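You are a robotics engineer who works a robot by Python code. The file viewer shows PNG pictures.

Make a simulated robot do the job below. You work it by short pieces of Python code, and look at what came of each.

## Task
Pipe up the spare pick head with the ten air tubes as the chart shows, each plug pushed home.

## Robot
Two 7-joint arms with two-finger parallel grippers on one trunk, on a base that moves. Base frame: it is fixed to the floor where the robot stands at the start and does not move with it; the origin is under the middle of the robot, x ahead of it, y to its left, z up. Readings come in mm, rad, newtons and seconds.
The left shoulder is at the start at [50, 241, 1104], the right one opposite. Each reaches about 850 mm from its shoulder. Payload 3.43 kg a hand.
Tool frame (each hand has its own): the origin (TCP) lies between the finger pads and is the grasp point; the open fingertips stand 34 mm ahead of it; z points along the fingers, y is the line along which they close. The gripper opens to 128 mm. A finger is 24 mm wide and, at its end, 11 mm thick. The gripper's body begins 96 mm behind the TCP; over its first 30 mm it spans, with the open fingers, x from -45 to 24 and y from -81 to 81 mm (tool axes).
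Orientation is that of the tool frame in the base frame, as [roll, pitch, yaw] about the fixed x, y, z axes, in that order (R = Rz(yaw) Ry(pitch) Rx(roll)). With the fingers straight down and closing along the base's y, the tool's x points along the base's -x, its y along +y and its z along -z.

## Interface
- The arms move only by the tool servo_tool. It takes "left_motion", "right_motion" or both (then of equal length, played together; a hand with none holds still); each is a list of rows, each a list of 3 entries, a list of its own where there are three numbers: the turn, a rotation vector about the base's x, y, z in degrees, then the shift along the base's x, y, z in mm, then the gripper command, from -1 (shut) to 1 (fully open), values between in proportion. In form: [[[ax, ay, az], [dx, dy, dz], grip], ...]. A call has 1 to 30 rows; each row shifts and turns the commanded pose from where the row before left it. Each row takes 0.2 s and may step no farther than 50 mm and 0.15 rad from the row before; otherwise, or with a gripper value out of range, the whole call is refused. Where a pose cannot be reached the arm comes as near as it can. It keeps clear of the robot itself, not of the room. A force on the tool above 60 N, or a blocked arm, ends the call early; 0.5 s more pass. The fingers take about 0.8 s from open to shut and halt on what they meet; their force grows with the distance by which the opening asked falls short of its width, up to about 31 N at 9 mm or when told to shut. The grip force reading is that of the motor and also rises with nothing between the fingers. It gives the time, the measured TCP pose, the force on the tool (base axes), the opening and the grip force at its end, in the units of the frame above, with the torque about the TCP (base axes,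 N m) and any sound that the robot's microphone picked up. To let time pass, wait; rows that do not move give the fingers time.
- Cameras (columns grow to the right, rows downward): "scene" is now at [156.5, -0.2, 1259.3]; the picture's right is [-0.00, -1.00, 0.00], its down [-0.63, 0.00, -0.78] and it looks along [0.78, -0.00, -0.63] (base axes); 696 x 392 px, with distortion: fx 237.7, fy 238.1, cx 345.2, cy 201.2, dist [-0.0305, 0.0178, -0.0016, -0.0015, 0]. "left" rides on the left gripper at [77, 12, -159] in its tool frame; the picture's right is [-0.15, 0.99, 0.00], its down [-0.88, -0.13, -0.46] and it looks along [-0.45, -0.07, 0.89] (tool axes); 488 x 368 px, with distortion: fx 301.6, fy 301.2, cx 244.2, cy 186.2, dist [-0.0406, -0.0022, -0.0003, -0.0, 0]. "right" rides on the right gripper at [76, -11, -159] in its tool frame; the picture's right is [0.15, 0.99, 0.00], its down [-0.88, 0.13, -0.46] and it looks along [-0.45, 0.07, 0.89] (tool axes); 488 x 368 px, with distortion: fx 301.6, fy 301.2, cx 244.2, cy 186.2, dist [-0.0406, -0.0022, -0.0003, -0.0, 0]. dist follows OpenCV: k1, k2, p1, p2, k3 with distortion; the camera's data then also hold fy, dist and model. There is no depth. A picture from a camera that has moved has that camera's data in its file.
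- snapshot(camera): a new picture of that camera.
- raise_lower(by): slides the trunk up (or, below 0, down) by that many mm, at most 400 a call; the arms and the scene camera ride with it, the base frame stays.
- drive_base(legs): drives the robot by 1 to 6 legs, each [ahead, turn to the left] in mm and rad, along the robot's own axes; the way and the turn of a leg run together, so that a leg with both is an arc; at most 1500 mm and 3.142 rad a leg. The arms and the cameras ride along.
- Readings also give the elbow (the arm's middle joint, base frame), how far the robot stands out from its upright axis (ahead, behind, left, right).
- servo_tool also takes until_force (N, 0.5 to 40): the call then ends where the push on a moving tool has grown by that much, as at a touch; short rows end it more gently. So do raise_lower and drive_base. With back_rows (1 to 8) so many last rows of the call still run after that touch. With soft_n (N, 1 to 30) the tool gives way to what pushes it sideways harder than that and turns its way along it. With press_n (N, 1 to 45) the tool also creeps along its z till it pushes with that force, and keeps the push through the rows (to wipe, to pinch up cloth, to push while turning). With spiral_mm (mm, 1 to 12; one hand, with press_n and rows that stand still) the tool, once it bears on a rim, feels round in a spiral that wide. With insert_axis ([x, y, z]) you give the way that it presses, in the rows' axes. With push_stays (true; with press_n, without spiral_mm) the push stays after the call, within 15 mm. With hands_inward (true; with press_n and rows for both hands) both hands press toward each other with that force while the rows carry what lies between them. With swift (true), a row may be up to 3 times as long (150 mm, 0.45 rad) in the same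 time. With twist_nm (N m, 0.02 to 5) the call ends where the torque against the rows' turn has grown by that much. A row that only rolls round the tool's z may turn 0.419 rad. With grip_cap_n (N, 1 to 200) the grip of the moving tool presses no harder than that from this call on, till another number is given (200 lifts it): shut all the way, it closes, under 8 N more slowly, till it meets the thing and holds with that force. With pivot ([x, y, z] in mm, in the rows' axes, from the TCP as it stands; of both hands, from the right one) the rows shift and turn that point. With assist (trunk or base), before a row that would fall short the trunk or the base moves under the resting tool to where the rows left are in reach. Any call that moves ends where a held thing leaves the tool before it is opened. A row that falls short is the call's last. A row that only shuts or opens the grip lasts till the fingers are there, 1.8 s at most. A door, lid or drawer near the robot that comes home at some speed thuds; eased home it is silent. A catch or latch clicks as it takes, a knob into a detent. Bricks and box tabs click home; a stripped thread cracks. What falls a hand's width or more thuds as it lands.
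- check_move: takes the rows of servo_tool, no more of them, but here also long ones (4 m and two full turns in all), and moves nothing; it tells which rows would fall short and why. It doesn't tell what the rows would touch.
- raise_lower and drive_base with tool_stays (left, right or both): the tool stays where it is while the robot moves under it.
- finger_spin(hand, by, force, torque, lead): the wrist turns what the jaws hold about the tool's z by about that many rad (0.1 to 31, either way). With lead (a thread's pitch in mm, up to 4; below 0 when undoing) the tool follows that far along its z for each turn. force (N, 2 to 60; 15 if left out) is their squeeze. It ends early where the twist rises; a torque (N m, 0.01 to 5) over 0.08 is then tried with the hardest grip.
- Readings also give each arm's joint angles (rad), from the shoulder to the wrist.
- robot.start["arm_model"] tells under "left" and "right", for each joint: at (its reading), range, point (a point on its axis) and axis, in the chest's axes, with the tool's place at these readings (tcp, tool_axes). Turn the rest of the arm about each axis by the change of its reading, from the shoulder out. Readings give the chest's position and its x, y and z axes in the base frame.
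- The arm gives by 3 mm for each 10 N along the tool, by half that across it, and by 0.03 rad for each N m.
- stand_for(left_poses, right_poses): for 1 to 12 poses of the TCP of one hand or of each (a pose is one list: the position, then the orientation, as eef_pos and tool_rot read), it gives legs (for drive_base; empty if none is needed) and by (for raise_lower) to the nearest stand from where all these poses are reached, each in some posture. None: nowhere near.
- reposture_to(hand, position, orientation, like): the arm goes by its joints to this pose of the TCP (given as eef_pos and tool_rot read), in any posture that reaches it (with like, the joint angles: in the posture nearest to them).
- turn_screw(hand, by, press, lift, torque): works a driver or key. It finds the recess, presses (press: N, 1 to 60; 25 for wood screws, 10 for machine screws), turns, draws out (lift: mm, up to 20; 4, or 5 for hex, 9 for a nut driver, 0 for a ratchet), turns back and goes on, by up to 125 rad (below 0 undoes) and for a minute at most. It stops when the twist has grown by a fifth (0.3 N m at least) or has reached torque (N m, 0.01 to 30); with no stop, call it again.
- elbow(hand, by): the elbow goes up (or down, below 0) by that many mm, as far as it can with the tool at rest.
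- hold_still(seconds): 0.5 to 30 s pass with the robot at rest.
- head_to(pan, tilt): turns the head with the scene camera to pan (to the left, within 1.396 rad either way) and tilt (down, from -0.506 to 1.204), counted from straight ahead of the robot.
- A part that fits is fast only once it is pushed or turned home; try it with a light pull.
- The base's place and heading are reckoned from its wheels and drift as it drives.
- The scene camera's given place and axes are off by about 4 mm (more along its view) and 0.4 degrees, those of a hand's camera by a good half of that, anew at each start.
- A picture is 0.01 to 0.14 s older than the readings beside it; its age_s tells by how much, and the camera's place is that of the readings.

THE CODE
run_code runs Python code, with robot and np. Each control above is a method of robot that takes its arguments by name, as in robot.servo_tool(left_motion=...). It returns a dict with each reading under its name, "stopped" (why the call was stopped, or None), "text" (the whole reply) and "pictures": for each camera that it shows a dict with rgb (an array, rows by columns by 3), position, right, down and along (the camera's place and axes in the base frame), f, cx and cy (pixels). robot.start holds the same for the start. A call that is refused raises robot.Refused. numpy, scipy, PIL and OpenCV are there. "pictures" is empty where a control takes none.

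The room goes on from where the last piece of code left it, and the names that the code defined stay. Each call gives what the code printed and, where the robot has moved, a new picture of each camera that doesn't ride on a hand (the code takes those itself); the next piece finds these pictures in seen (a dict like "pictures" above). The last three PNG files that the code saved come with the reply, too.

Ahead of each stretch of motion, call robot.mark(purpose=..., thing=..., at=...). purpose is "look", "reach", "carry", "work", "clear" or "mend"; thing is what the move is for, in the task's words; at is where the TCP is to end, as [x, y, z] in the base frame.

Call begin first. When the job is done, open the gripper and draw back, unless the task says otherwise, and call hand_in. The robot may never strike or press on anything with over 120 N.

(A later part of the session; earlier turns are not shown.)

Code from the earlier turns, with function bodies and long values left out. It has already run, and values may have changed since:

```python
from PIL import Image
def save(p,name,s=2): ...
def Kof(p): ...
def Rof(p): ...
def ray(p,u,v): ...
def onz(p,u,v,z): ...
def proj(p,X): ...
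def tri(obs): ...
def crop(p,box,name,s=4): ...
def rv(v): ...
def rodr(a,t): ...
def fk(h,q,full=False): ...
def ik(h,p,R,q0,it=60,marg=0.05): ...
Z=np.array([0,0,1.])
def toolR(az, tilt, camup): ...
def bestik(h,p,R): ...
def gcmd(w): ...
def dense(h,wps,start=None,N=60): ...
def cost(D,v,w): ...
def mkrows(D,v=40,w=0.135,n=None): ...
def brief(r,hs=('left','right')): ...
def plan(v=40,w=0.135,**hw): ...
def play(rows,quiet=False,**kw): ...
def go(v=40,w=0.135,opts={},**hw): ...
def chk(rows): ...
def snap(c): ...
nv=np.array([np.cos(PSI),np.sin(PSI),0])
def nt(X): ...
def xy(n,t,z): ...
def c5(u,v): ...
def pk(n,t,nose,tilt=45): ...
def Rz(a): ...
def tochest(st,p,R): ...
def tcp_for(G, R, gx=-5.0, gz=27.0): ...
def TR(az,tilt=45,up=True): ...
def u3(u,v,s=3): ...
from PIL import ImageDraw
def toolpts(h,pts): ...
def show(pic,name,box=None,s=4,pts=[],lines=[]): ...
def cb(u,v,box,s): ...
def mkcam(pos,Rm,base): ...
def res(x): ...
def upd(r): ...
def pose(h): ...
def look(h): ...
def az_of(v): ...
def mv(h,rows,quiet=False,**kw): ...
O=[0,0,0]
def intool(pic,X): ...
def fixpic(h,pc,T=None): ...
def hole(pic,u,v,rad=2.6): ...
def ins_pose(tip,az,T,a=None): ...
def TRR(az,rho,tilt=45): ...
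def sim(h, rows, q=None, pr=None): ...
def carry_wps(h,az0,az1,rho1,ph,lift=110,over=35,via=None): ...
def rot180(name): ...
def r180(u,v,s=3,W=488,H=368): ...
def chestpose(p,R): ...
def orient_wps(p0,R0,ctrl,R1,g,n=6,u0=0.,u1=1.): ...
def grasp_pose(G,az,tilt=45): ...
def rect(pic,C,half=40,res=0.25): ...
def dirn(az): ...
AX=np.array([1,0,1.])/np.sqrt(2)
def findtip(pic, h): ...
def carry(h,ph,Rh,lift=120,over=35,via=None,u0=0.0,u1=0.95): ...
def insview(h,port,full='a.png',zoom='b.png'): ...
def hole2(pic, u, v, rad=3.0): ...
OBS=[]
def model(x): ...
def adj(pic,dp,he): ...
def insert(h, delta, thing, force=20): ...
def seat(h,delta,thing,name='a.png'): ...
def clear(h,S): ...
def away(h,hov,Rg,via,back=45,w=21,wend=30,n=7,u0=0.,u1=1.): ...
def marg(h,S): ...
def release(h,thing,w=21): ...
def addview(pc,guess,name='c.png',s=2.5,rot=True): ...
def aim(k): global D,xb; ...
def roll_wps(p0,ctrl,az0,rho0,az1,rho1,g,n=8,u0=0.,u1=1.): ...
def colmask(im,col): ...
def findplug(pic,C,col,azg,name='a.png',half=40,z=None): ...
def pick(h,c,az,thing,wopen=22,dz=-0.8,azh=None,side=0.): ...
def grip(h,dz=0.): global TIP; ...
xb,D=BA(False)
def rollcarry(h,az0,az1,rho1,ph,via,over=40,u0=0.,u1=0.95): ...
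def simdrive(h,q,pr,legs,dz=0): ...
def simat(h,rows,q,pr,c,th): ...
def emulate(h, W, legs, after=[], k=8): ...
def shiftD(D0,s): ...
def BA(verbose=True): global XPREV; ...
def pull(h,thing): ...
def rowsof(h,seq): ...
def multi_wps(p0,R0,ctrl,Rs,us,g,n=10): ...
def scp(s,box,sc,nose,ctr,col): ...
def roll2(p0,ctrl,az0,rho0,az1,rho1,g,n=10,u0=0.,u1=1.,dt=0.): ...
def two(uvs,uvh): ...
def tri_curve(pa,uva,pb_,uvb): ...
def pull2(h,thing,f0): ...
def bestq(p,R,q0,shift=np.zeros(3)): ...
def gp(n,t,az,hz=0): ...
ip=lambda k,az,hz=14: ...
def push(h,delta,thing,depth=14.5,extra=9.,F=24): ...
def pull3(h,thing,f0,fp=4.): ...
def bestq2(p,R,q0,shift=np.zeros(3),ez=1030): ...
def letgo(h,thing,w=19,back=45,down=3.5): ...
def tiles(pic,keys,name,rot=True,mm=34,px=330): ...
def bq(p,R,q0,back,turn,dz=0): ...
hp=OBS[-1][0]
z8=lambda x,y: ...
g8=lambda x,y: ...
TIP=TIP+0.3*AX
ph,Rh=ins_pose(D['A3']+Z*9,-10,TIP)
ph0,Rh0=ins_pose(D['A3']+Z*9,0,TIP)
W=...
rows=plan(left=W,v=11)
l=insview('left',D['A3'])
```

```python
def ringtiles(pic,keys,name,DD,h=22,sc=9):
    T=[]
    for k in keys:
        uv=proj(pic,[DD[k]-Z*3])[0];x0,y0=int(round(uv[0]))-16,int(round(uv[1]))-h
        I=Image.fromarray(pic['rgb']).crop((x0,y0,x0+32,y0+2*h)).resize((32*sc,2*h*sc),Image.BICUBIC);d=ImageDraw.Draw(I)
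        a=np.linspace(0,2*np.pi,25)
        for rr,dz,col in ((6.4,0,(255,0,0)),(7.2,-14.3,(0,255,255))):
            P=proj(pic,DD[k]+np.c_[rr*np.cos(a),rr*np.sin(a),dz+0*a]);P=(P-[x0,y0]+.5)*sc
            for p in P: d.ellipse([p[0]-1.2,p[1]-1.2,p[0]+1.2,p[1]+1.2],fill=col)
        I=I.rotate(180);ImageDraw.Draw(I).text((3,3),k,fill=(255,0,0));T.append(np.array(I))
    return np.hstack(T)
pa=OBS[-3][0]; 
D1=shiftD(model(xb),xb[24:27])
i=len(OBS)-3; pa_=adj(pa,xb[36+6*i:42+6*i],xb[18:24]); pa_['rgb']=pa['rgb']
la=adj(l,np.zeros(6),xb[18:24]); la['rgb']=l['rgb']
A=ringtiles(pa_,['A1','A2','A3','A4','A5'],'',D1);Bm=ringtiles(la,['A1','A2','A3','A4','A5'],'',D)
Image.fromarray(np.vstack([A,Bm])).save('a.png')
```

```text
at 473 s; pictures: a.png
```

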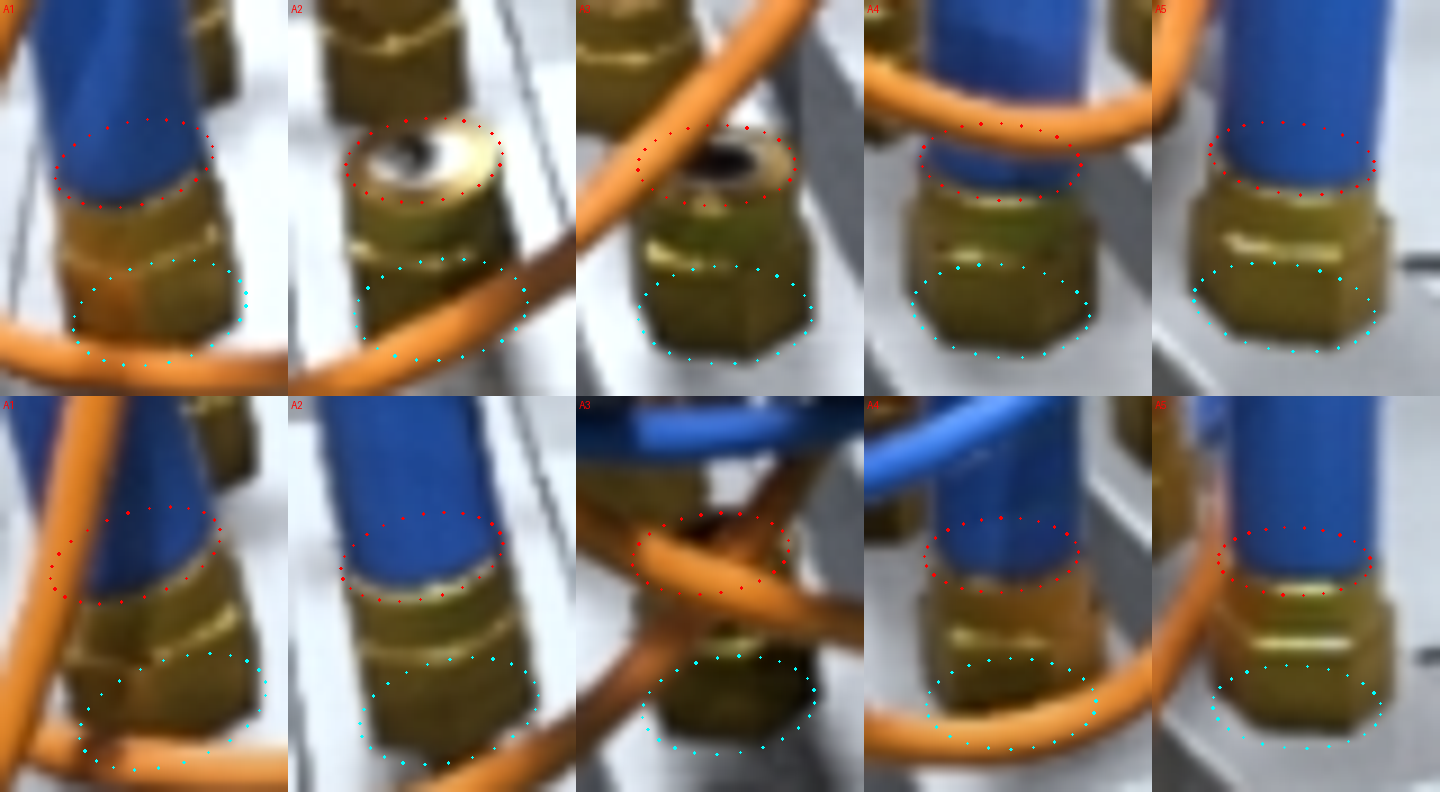

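```python
ob={k:proj(la,[D[k]])[0]+np.array([-0.65,0.75]) for k in ('A2','A3','A4','A5')}
OBS.append((l,ob)); dl=aim('A3')
assert np.linalg.norm(dl[:2])<5
thing='blue tube, plug in valve 3 port A'
p0,R0=pose('left')
robot.mark(purpose='carry',thing=thing,at=[float(x) for x in p0+dl-Z*5])
r=mv('left',[(O,[dl[0],dl[1],-3.5],-1),(O,[0,0,dl[2]+3.5],-1),(O,[0,0,-3.5],-1),(O,[0,0,-3],-1)],until_force=6)
pc=look('left');print('tip',nt(pc['tool'][0]+pc['tool'][1]@TIP));show(pc,'b.png',(205,90,285,200),8);rot180('b.png')
```

```text
stand shift [ 1.36 -1.41 -0.08]
grid [840.46  24.94  -0.02  33.96  36.02 858.41 854.5   80.22] view [-0.02  0.03 -0.39] [0.02 0.01 0.  ] px [0.04 0.01 0.02 0.04] hole - tip [ 0.93  0.75 -7.32]
t 474.5 stopped None
left pos [795.4, -61.8, 895.8] F [0.9, 0.0, 3.0] w 11.6 gf 30.8 q [1.23, 1.11, -1.49, 1.84, -2.52, 0.97, -1.95]
left joints allow a turn about the tool's z of: [1.571, -5.76]
tip [824.82  23.87 853.12]
at 475 s; pictures: scene, b.png
```

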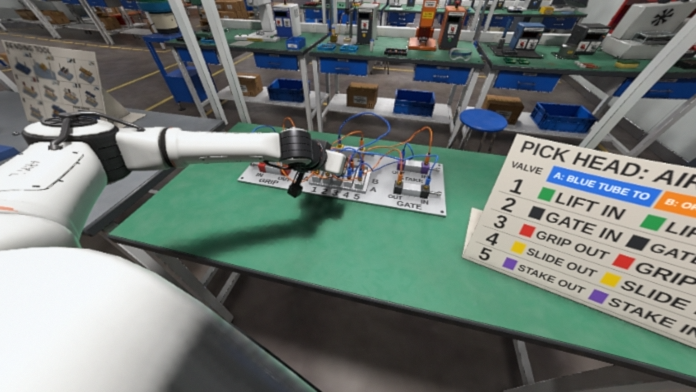

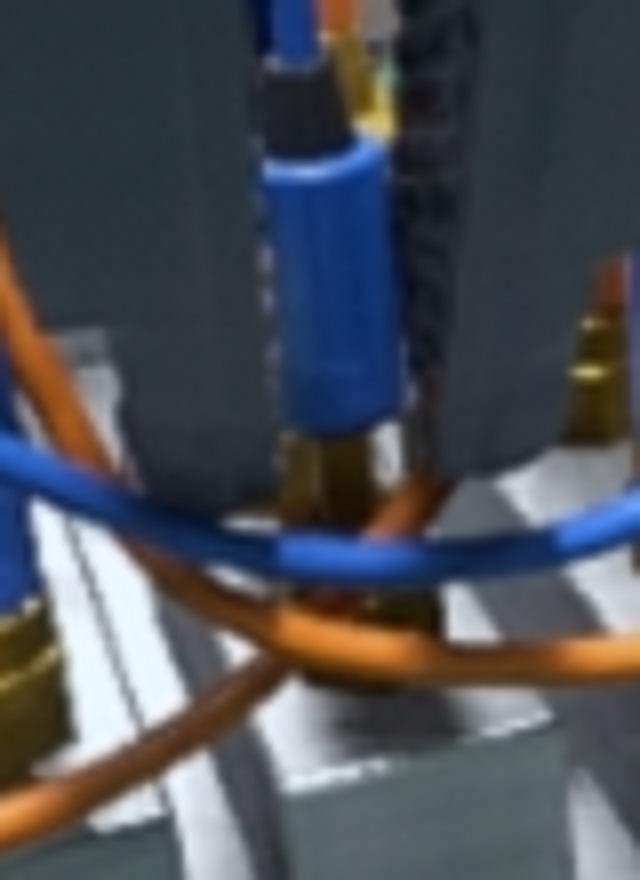

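```python
p0,R0=pose('left')
robot.mark(purpose='work',thing='push home: '+thing,at=[float(x) for x in p0-Z*9.5])
r=mv('left',[(O,[0,0,-4.2],-1)]*4,until_force=18)
pc=look('left');print('tip',nt(pc['tool'][0]+pc['tool'][1]@TIP));show(pc,'a.png',(205,90,285,200),7);rot180('a.png')
if 'snap' in r['text']: r,pc=pull3('left',thing,r['left_contact_force'][2],3.5)
```

```text
t 475.9 stopped None
left pos [795.5, -59.6, 889.0] F [-3.5, 2.4, 16.2] w 11.6 gf 30.5 q [1.2, 1.11, -1.5, 1.83, -2.57, 0.95, -1.91]
left joints allow a turn about the tool's z of: [1.571, -5.76]
tip [825.34  24.73 846.08]
at 476 s; pictures: scene, a.png
```

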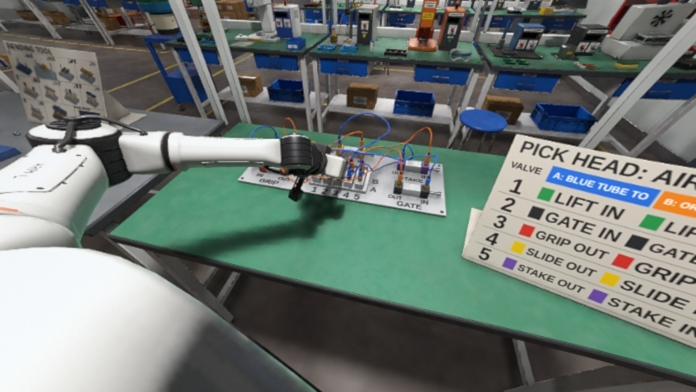

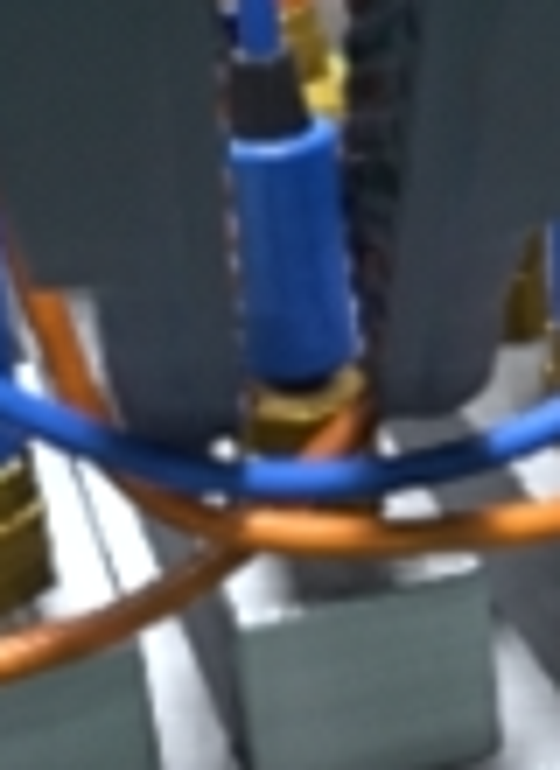

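```python
p0,R0=pose('left')
robot.mark(purpose='mend',thing='grip higher: '+thing,at=[float(x) for x in p0+Z*7])
r=mv('left',[(O,[0,0,4.5],-1),(O,[0,0,4.],-1),(O,O,-1),(O,O,gcmd(17))])
r=mv('left',[(O,[0,0,4.],gcmd(17)),(O,[0,0,3.5],gcmd(17))])
pc=look('left');print('tip',nt(pc['tool'][0]+pc['tool'][1]@TIP));show(pc,'a.png',(205,90,285,200),7);rot180('a.png')
```

```text
t 477.1 stopped None
left pos [795.5, -60.2, 888.5] F [-0.1, -1.2, 1.3] w 16.6 gf 0.1 q [1.21, 1.11, -1.5, 1.83, -2.53, 0.96, -1.94]
left joints allow a turn about the tool's z of: [1.571, -5.76]
t 477.8 stopped None
left pos [793.8, -60.1, 894.8] F [0.1, -1.2, -0.1] w 16.6 gf 0.1 q [1.22, 1.12, -1.49, 1.84, -2.52, 0.97, -1.95]
left joints allow a turn about the tool's z of: [1.571, -5.76]
tip [823.98  24.1  851.34]
at 478 s; pictures: scene, a.png
```

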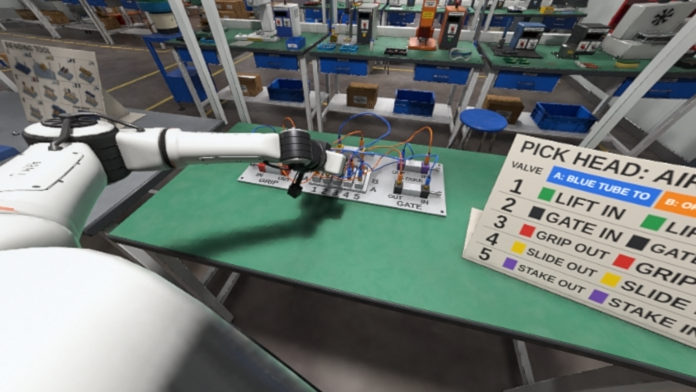

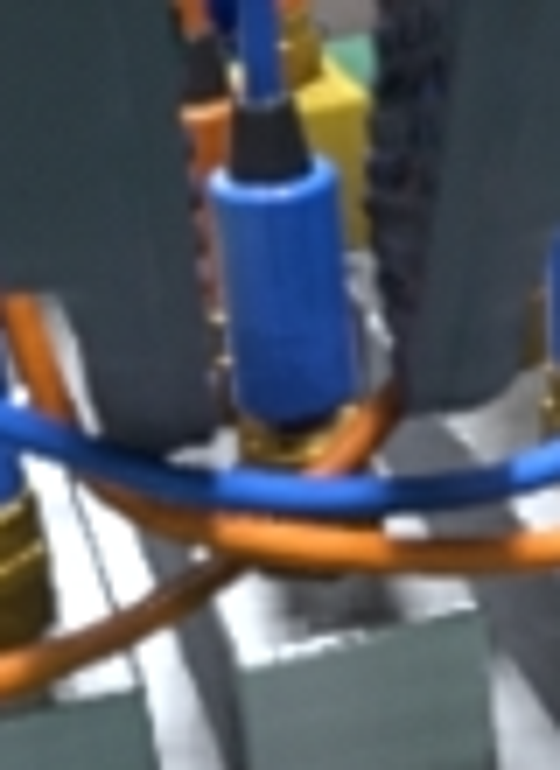

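```python
r=mv('left',[(O,[0.5,0,1.5],-1)])
TIP=TIP+6.3*AX
p0,R0=pose('left')
robot.mark(purpose='work',thing='push home: '+thing,at=[float(x) for x in p0-Z*3])
r=mv('left',[(O,[0,0,-3.1],-1)]*4,until_force=18)
pc=look('left');print('tip',nt(pc['tool'][0]+pc['tool'][1]@TIP));show(pc,'a.png',(205,90,285,200),7);rot180('a.png')
if 'snap' in r['text']: r,pc=pull3('left',thing,r['left_contact_force'][2],3.5)
```

```text
t 478.5 stopped None
left pos [796.3, -59.6, 897.9] F [0.4, -0.5, 0.8] w 11.8 gf 31.0 q [1.23, 1.12, -1.49, 1.83, -2.51, 0.97, -1.96]
left joints allow a turn about the tool's z of: [1.571, -5.76]
t 479.5 stopped None
left pos [794.7, -61.4, 892.9] F [-2.9, 1.2, 12.7] w 11.7 gf 31.0 q [1.21, 1.11, -1.49, 1.83, -2.54, 0.96, -1.93]
left joints allow a turn about the tool's z of: [1.571, -5.76] | heard: snap
tip [825.52  23.88 843.34]
pull F [3.4, -0.1, 0.0] rose 0.3 None [] tip [824.91  23.83 843.25]
at 481 s; pictures: scene, a.png, b.png
```

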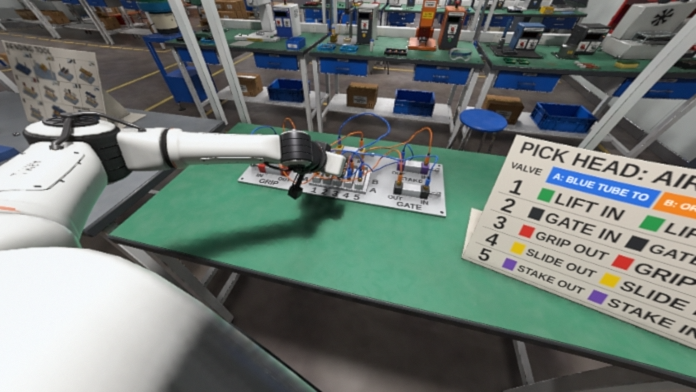

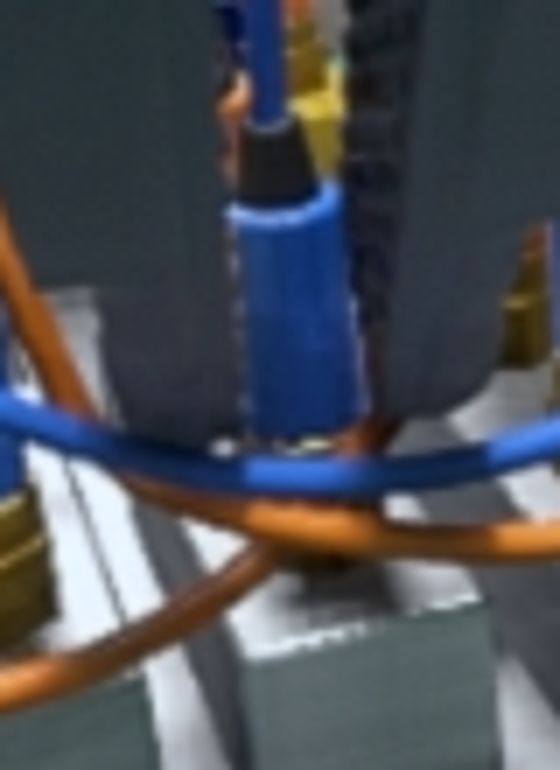

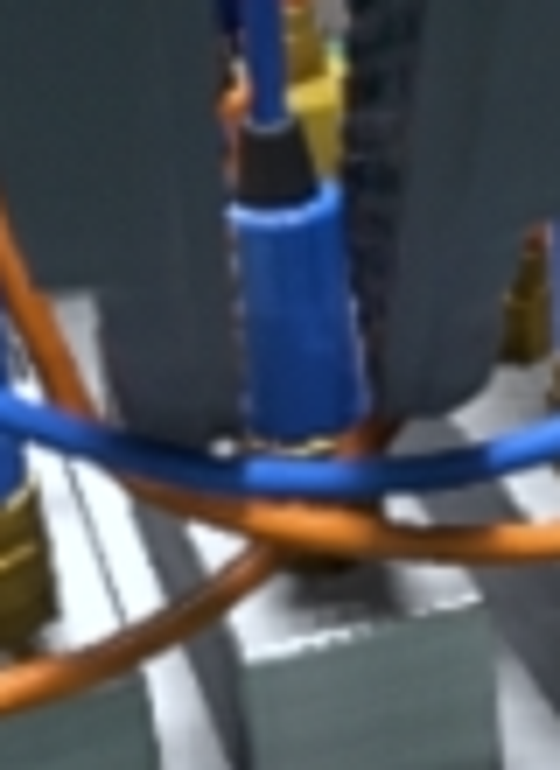

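```python
r=mv('left',[(O,[0.4,0,2.2],-1),(O,O,-1),(O,O,-1)])
pc=look('left');print('tip',nt(pc['tool'][0]+pc['tool'][1]@TIP));show(pc,'b.png',(205,90,285,200),7);rot180('b.png')
```

```text
t 481.3 stopped None
left pos [795.8, -59.9, 894.5] F [3.7, -1.0, -0.3] w 11.7 gf 31.2 q [1.23, 1.11, -1.51, 1.83, -2.52, 0.96, -1.94]
left joints allow a turn about the tool's z of: [1.571, -5.76]
tip [825.11  25.16 844.13]
at 481 s; pictures: scene, b.png
```

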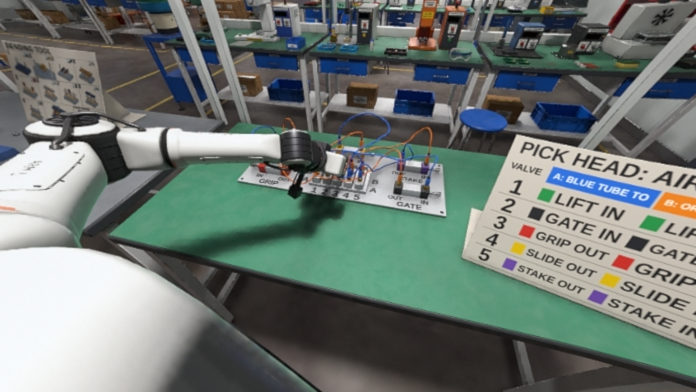

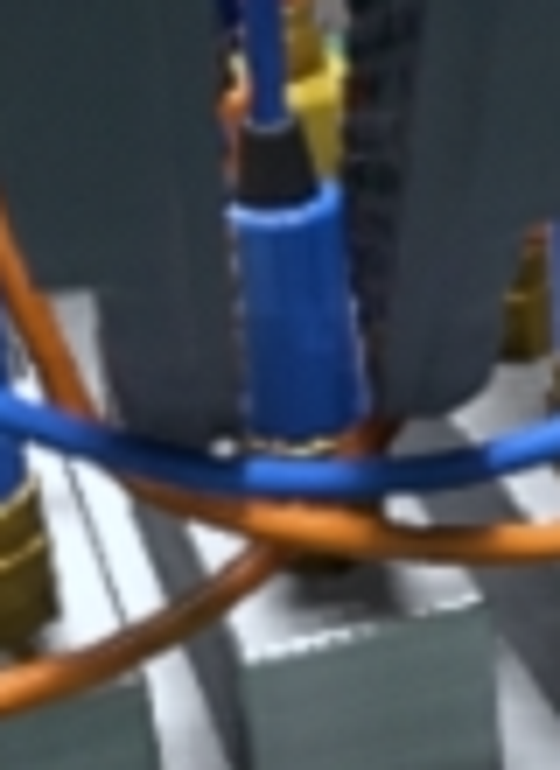

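```python
print(r['text'][:900])
r=mv('left',[(O,[0.3,0,1.6],-1),(O,O,-1),(O,O,-1),(O,O,-1)]); print(r.get('left_mean force'),r['left_ft_torque'])
pc=look('left');print('tip',nt(pc['tool'][0]+pc['tool'][1]@TIP));show(pc,'b.png',(205,90,285,200),7);rot180('b.png')
```

```text
clock: 481.3
left_eef_pos: [795.8, -59.9, 894.5]
left_tool_rot: [-3.136, 0.787, 2.865]
left_contact_force: [3.7, -1.0, -0.3]
left_mean force: [2.73, -1.02, 0.05]
left_ft_torque: [-0.04, -0.06, -0.04]
left_grip_width: 11.7
left_gripper_force: 31.2
left_joint angles: [1.234, 1.112, -1.511, 1.829, -2.517, 0.958, -1.941]
left_elbow: [503.6, 249.3, 1125.0]
right_eef_pos: [214.2, -510.4, 1020.1]
right_tool_rot: [3.137, 0.002, 2.703]
right_contact_force: [-0.2, -0.3, 0.3]
right_mean force: [-0.47, 0.16, -0.15]
right_ft_torque: [0.03, -0.01, -0.01]
right_grip_width: 35.4
right_gripper_force: 0.1
right_joint angles: [1.735, 1.464, -1.349, 2.494, -1.248, 1.78, -2.077]
right_elbow: [-32.7, -668.6, 1186.1]
left joints allow a turn about the tool's z of: [1.571, -5.76]
trunk travel left (down, up): [-345.0, 56.0]
robot x, y, heading: [110.2, -128.9, -0.441]
stands out: [628.0, 280.0, 574.0, 609.0]
ch
t 482.2 stopped None
left pos [795.9, -59.9, 894.6] F [3.7, -2.2, -2.4] w 11.7 gf 30.8 q [1.24, 1.11, -1.51, 1.83, -2.51, 0.96, -1.95]
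left joints allow a turn about the tool's z of: [1.571, -5.76]
[3.34, -2.11, -2.75] [-0.03, 0.05, -0.05]
tip [825.08  24.48 844.14]
at 482 s; pictures: scene, b.png
```

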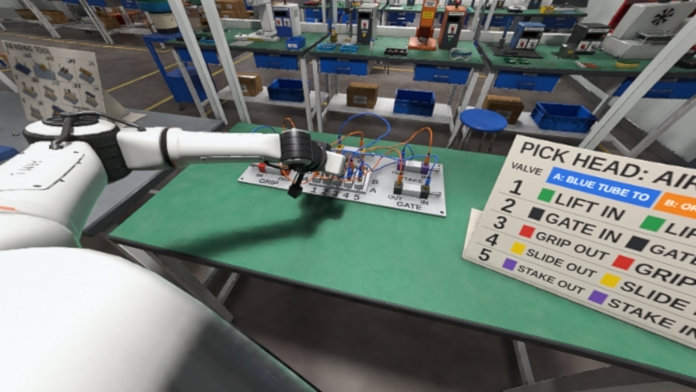

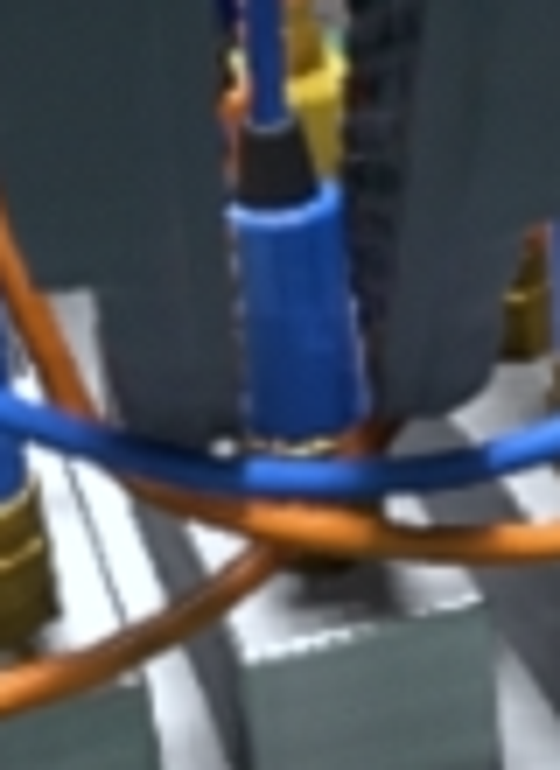

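```python
pb,R0=letgo('left','blue tube at valve 3 port A',w=18,back=60,down=5)
p0,_=pose('left')
W=[(p0-R0[:,2]*40,R0,gcmd(18)),(p0-R0[:,2]*62-dirn(-10)*25,R0,gcmd(30))]
play(plan(left=W,v=25))
l=look('left'); show(l,'b.png',None,2.5); rot180('b.png')
la=adj(l,np.zeros(6),xb[18:24]); la['rgb']=l['rgb']
def ringtiles2(pic,keys,DD,h=22,sc=8,w=15):
    T=[]
    for k in keys:
        uv=proj(pic,[DD[k]+Z*7])[0];x0,y0=int(round(uv[0]))-w,int(round(uv[1]))-h
        I=Image.fromarray(pic['rgb']).crop((x0,y0,x0+2*w,y0+2*h)).resize((2*w*sc,2*h*sc),Image.BICUBIC).rotate(180)
        ImageDraw.Draw(I).text((3,3),k,fill=(255,0,0));T.append(np.array(I))
    return np.hstack(T)
Image.fromarray(np.vstack([ringtiles2(la,['B1','B2','B3','B4','B5'],D,26),ringtiles2(la,['A1','A2','A3','A4','A5'],D,26),ringtiles2(la,['liOUT','slOUT','slIN','stOUT','stIN'],D,22)])).save('c.png')
```

```text
t 485.5 stopped None
left pos [727.9, -40.8, 937.2] F [0.9, 0.0, -0.5] w 29.6 gf 0.0 q [1.26, 1.28, -1.47, 2.14, -2.48, 1.1, -1.89]
left joints allow a turn about the tool's z of: [1.222, -5.76]
at 486 s; pictures: scene, a.png, b.png, c.png
```

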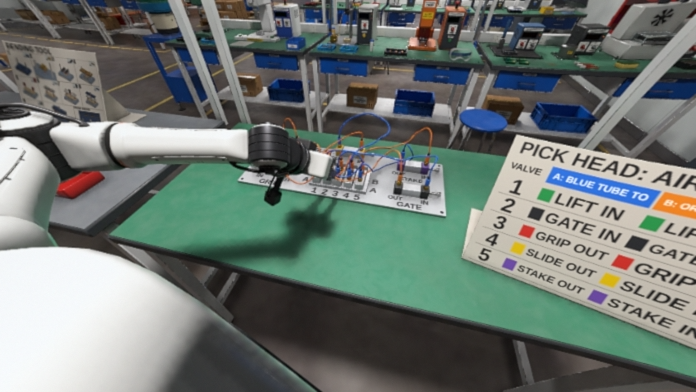

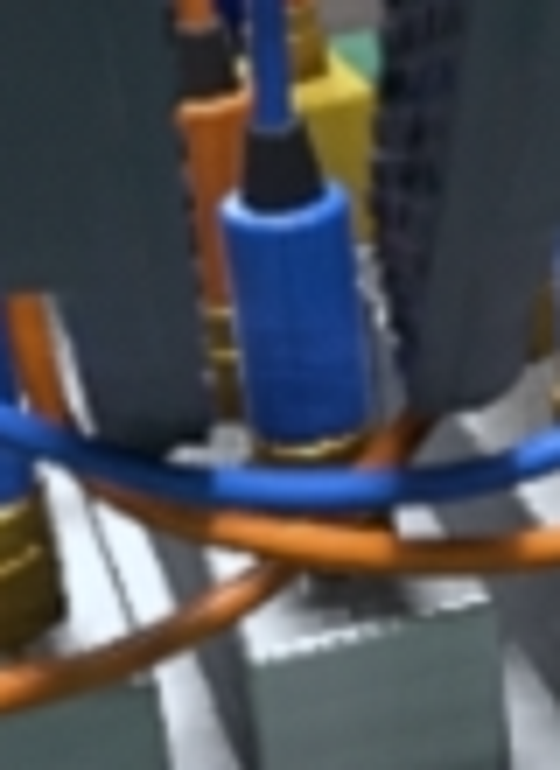

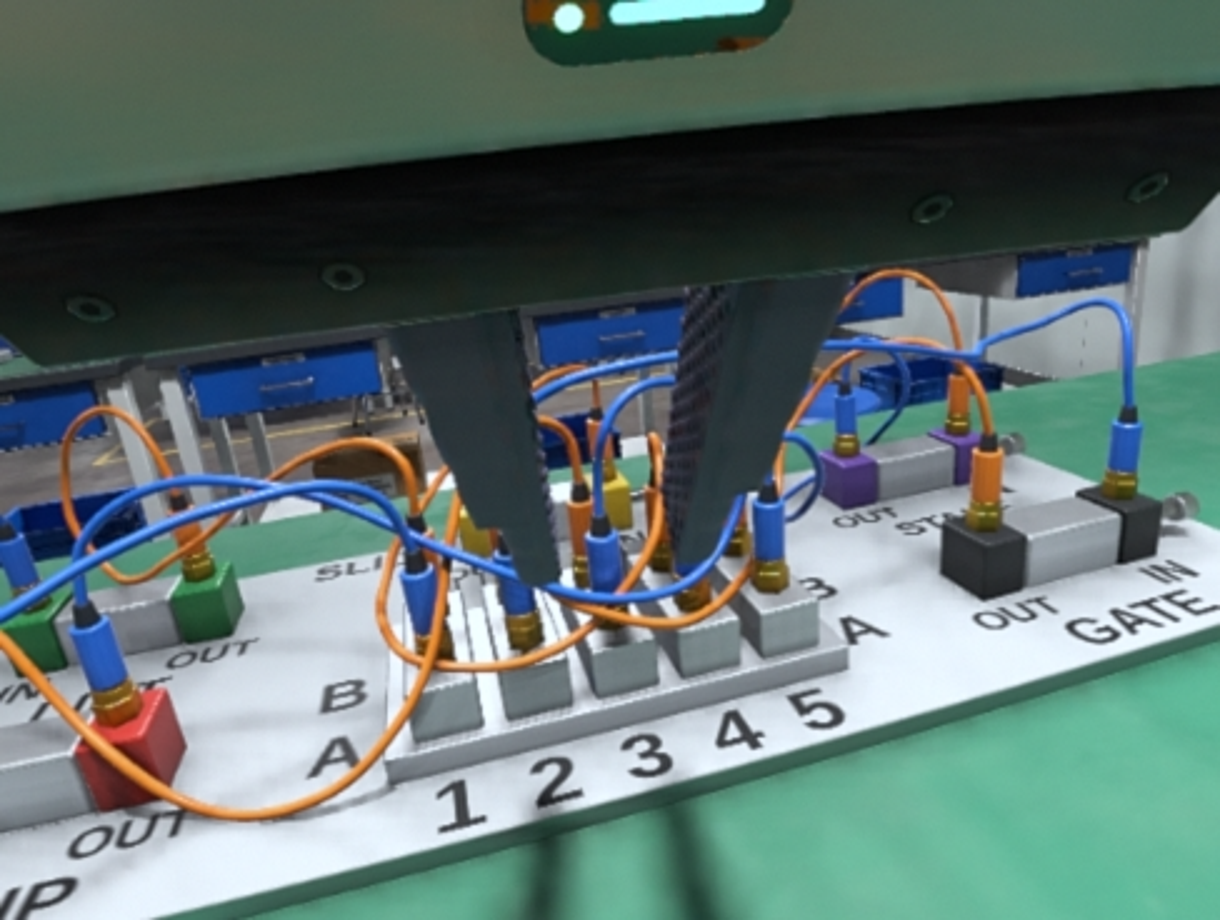

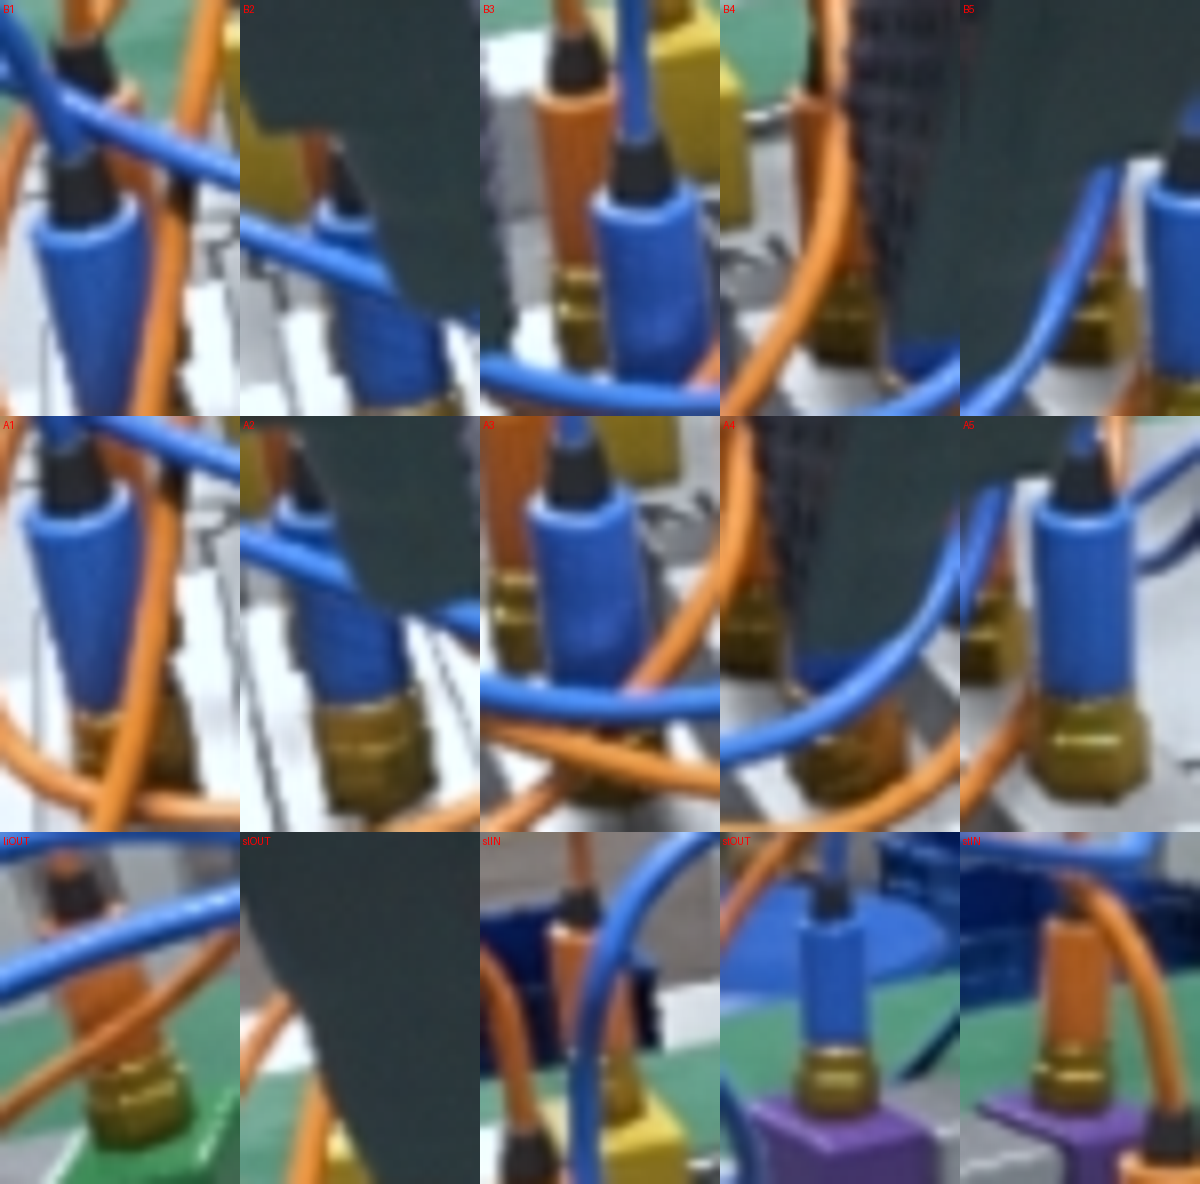

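```python
p0,R0=pose('left')
pe=p0-nv*60+Z*55
W=[(p0-nv*25+Z*22,R0,gcmd(60)),(pe,R0,1.)]
rows=plan(left=W,v=25); assert 'every row' in chk(rows)['text']
robot.mark(purpose='clear',thing='the piped pick head',at=[float(x) for x in pe])
play(rows)
l=look('left'); show(l,'b.png',None,2.5); rot180('b.png')
la=adj(l,np.zeros(6),xb[18:24]); la['rgb']=l['rgb']
def rt(pic,keys,DD,h=19,sc=8,w=15):
    T=[]
    for k in keys:
        uv=proj(pic,[DD[k]+Z*9])[0];x0,y0=int(round(uv[0]))-w,int(round(uv[1]))-h
        I=Image.fromarray(pic['rgb']).crop((x0,y0,x0+2*w,y0+2*h)).resize((2*w*sc,2*h*sc),Image.BICUBIC);d=ImageDraw.Draw(I)
        a=np.linspace(0,2*np.pi,13)
        P=proj(pic,DD[k]+np.c_[5.5*np.cos(a),5.5*np.sin(a),24+0*a]);P=(P-[x0,y0]+.5)*sc
        for p in P: d.ellipse([p[0]-1.2,p[1]-1.2,p[0]+1.2,p[1]+1.2],fill=(0,255,0))
        I=I.rotate(180);ImageDraw.Draw(I).text((3,3),k,fill=(255,0,0));T.append(np.array(I))
    return np.hstack(T)
Image.fromarray(np.vstack([rt(la,['B1','B2','B3','B4','B5'],D),rt(la,['A1','A2','A3','A4','A5'],D),rt(la,['liIN','liOUT','slOUT','slIN','stOUT'],D),rt(la,['grIN','grOUT','gaOUT','gaIN','stIN'],D)])).save('a.png')
s=snap('scene'); show(s,'c.png',(215,100,465,230),5.5)
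```

```text
5 rows: every row is in reach
t 487.0 stopped None
left pos [668.6, -34.0, 991.7] F [0.3, -0.1, 1.1] w 127.7 gf 0.0 q [1.34, 1.38, -1.39, 2.39, -2.37, 1.28, -1.86]
left joints allow a turn about the tool's z of: [1.047, -4.887]
at 487 s; pictures: scene, b.png, a.png, c.png
```

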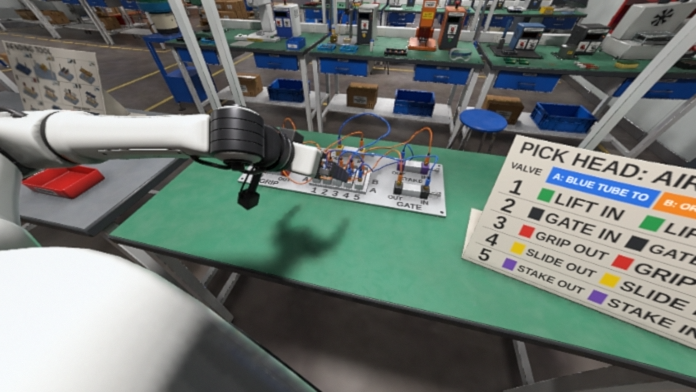

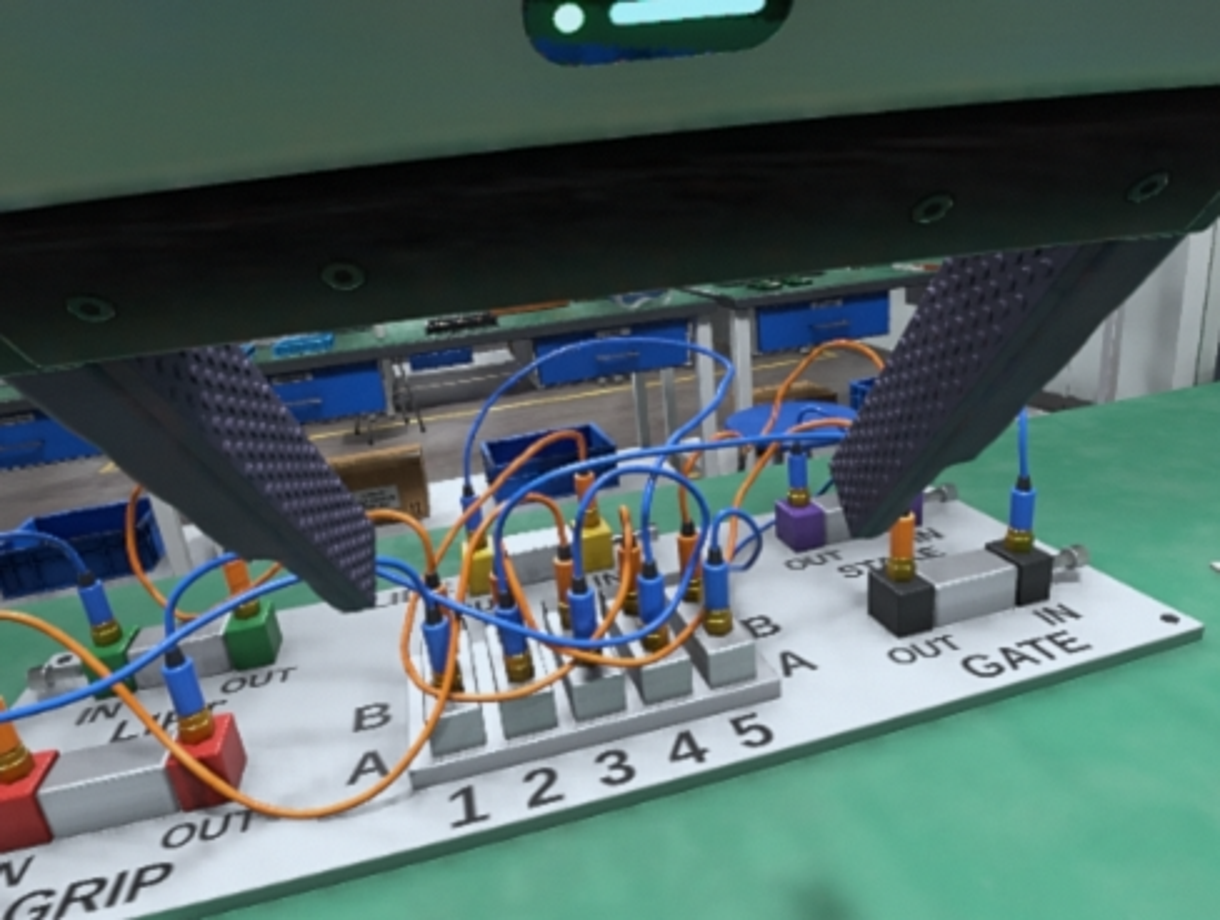

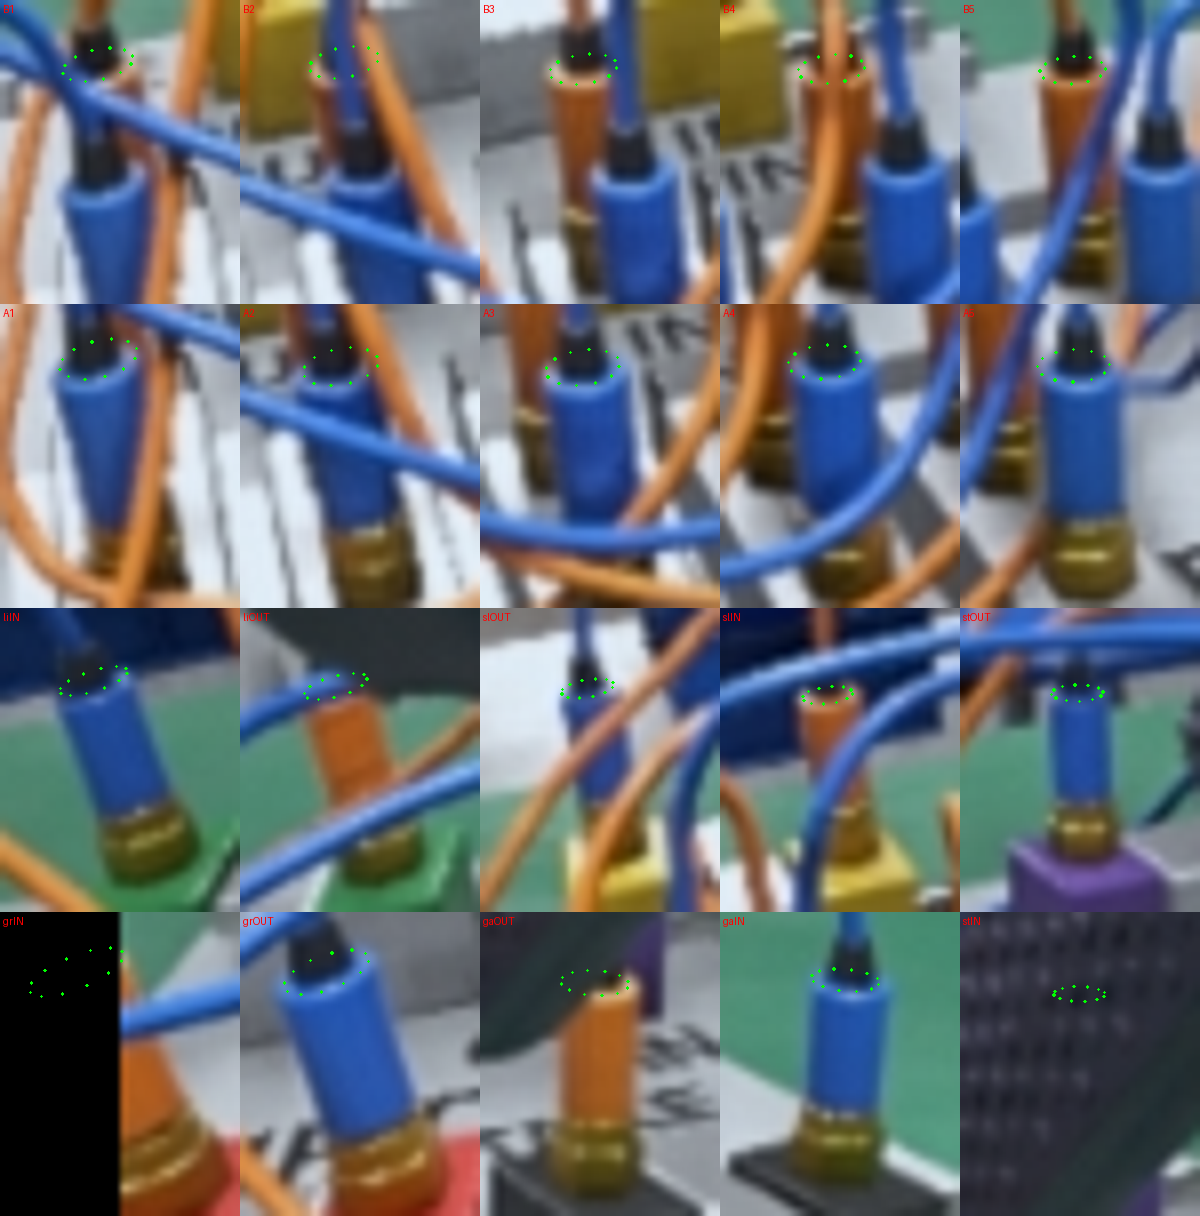

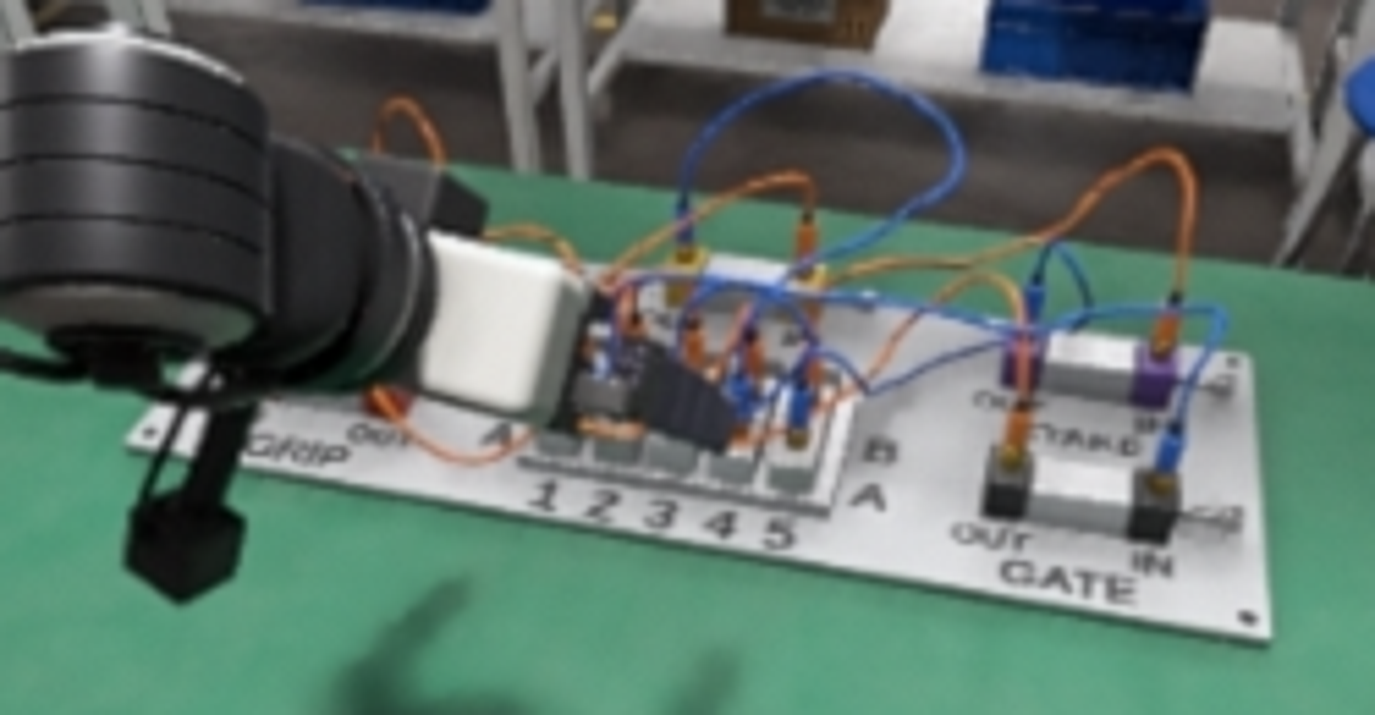

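Request:
hand_in()

```text
Handed in.
```

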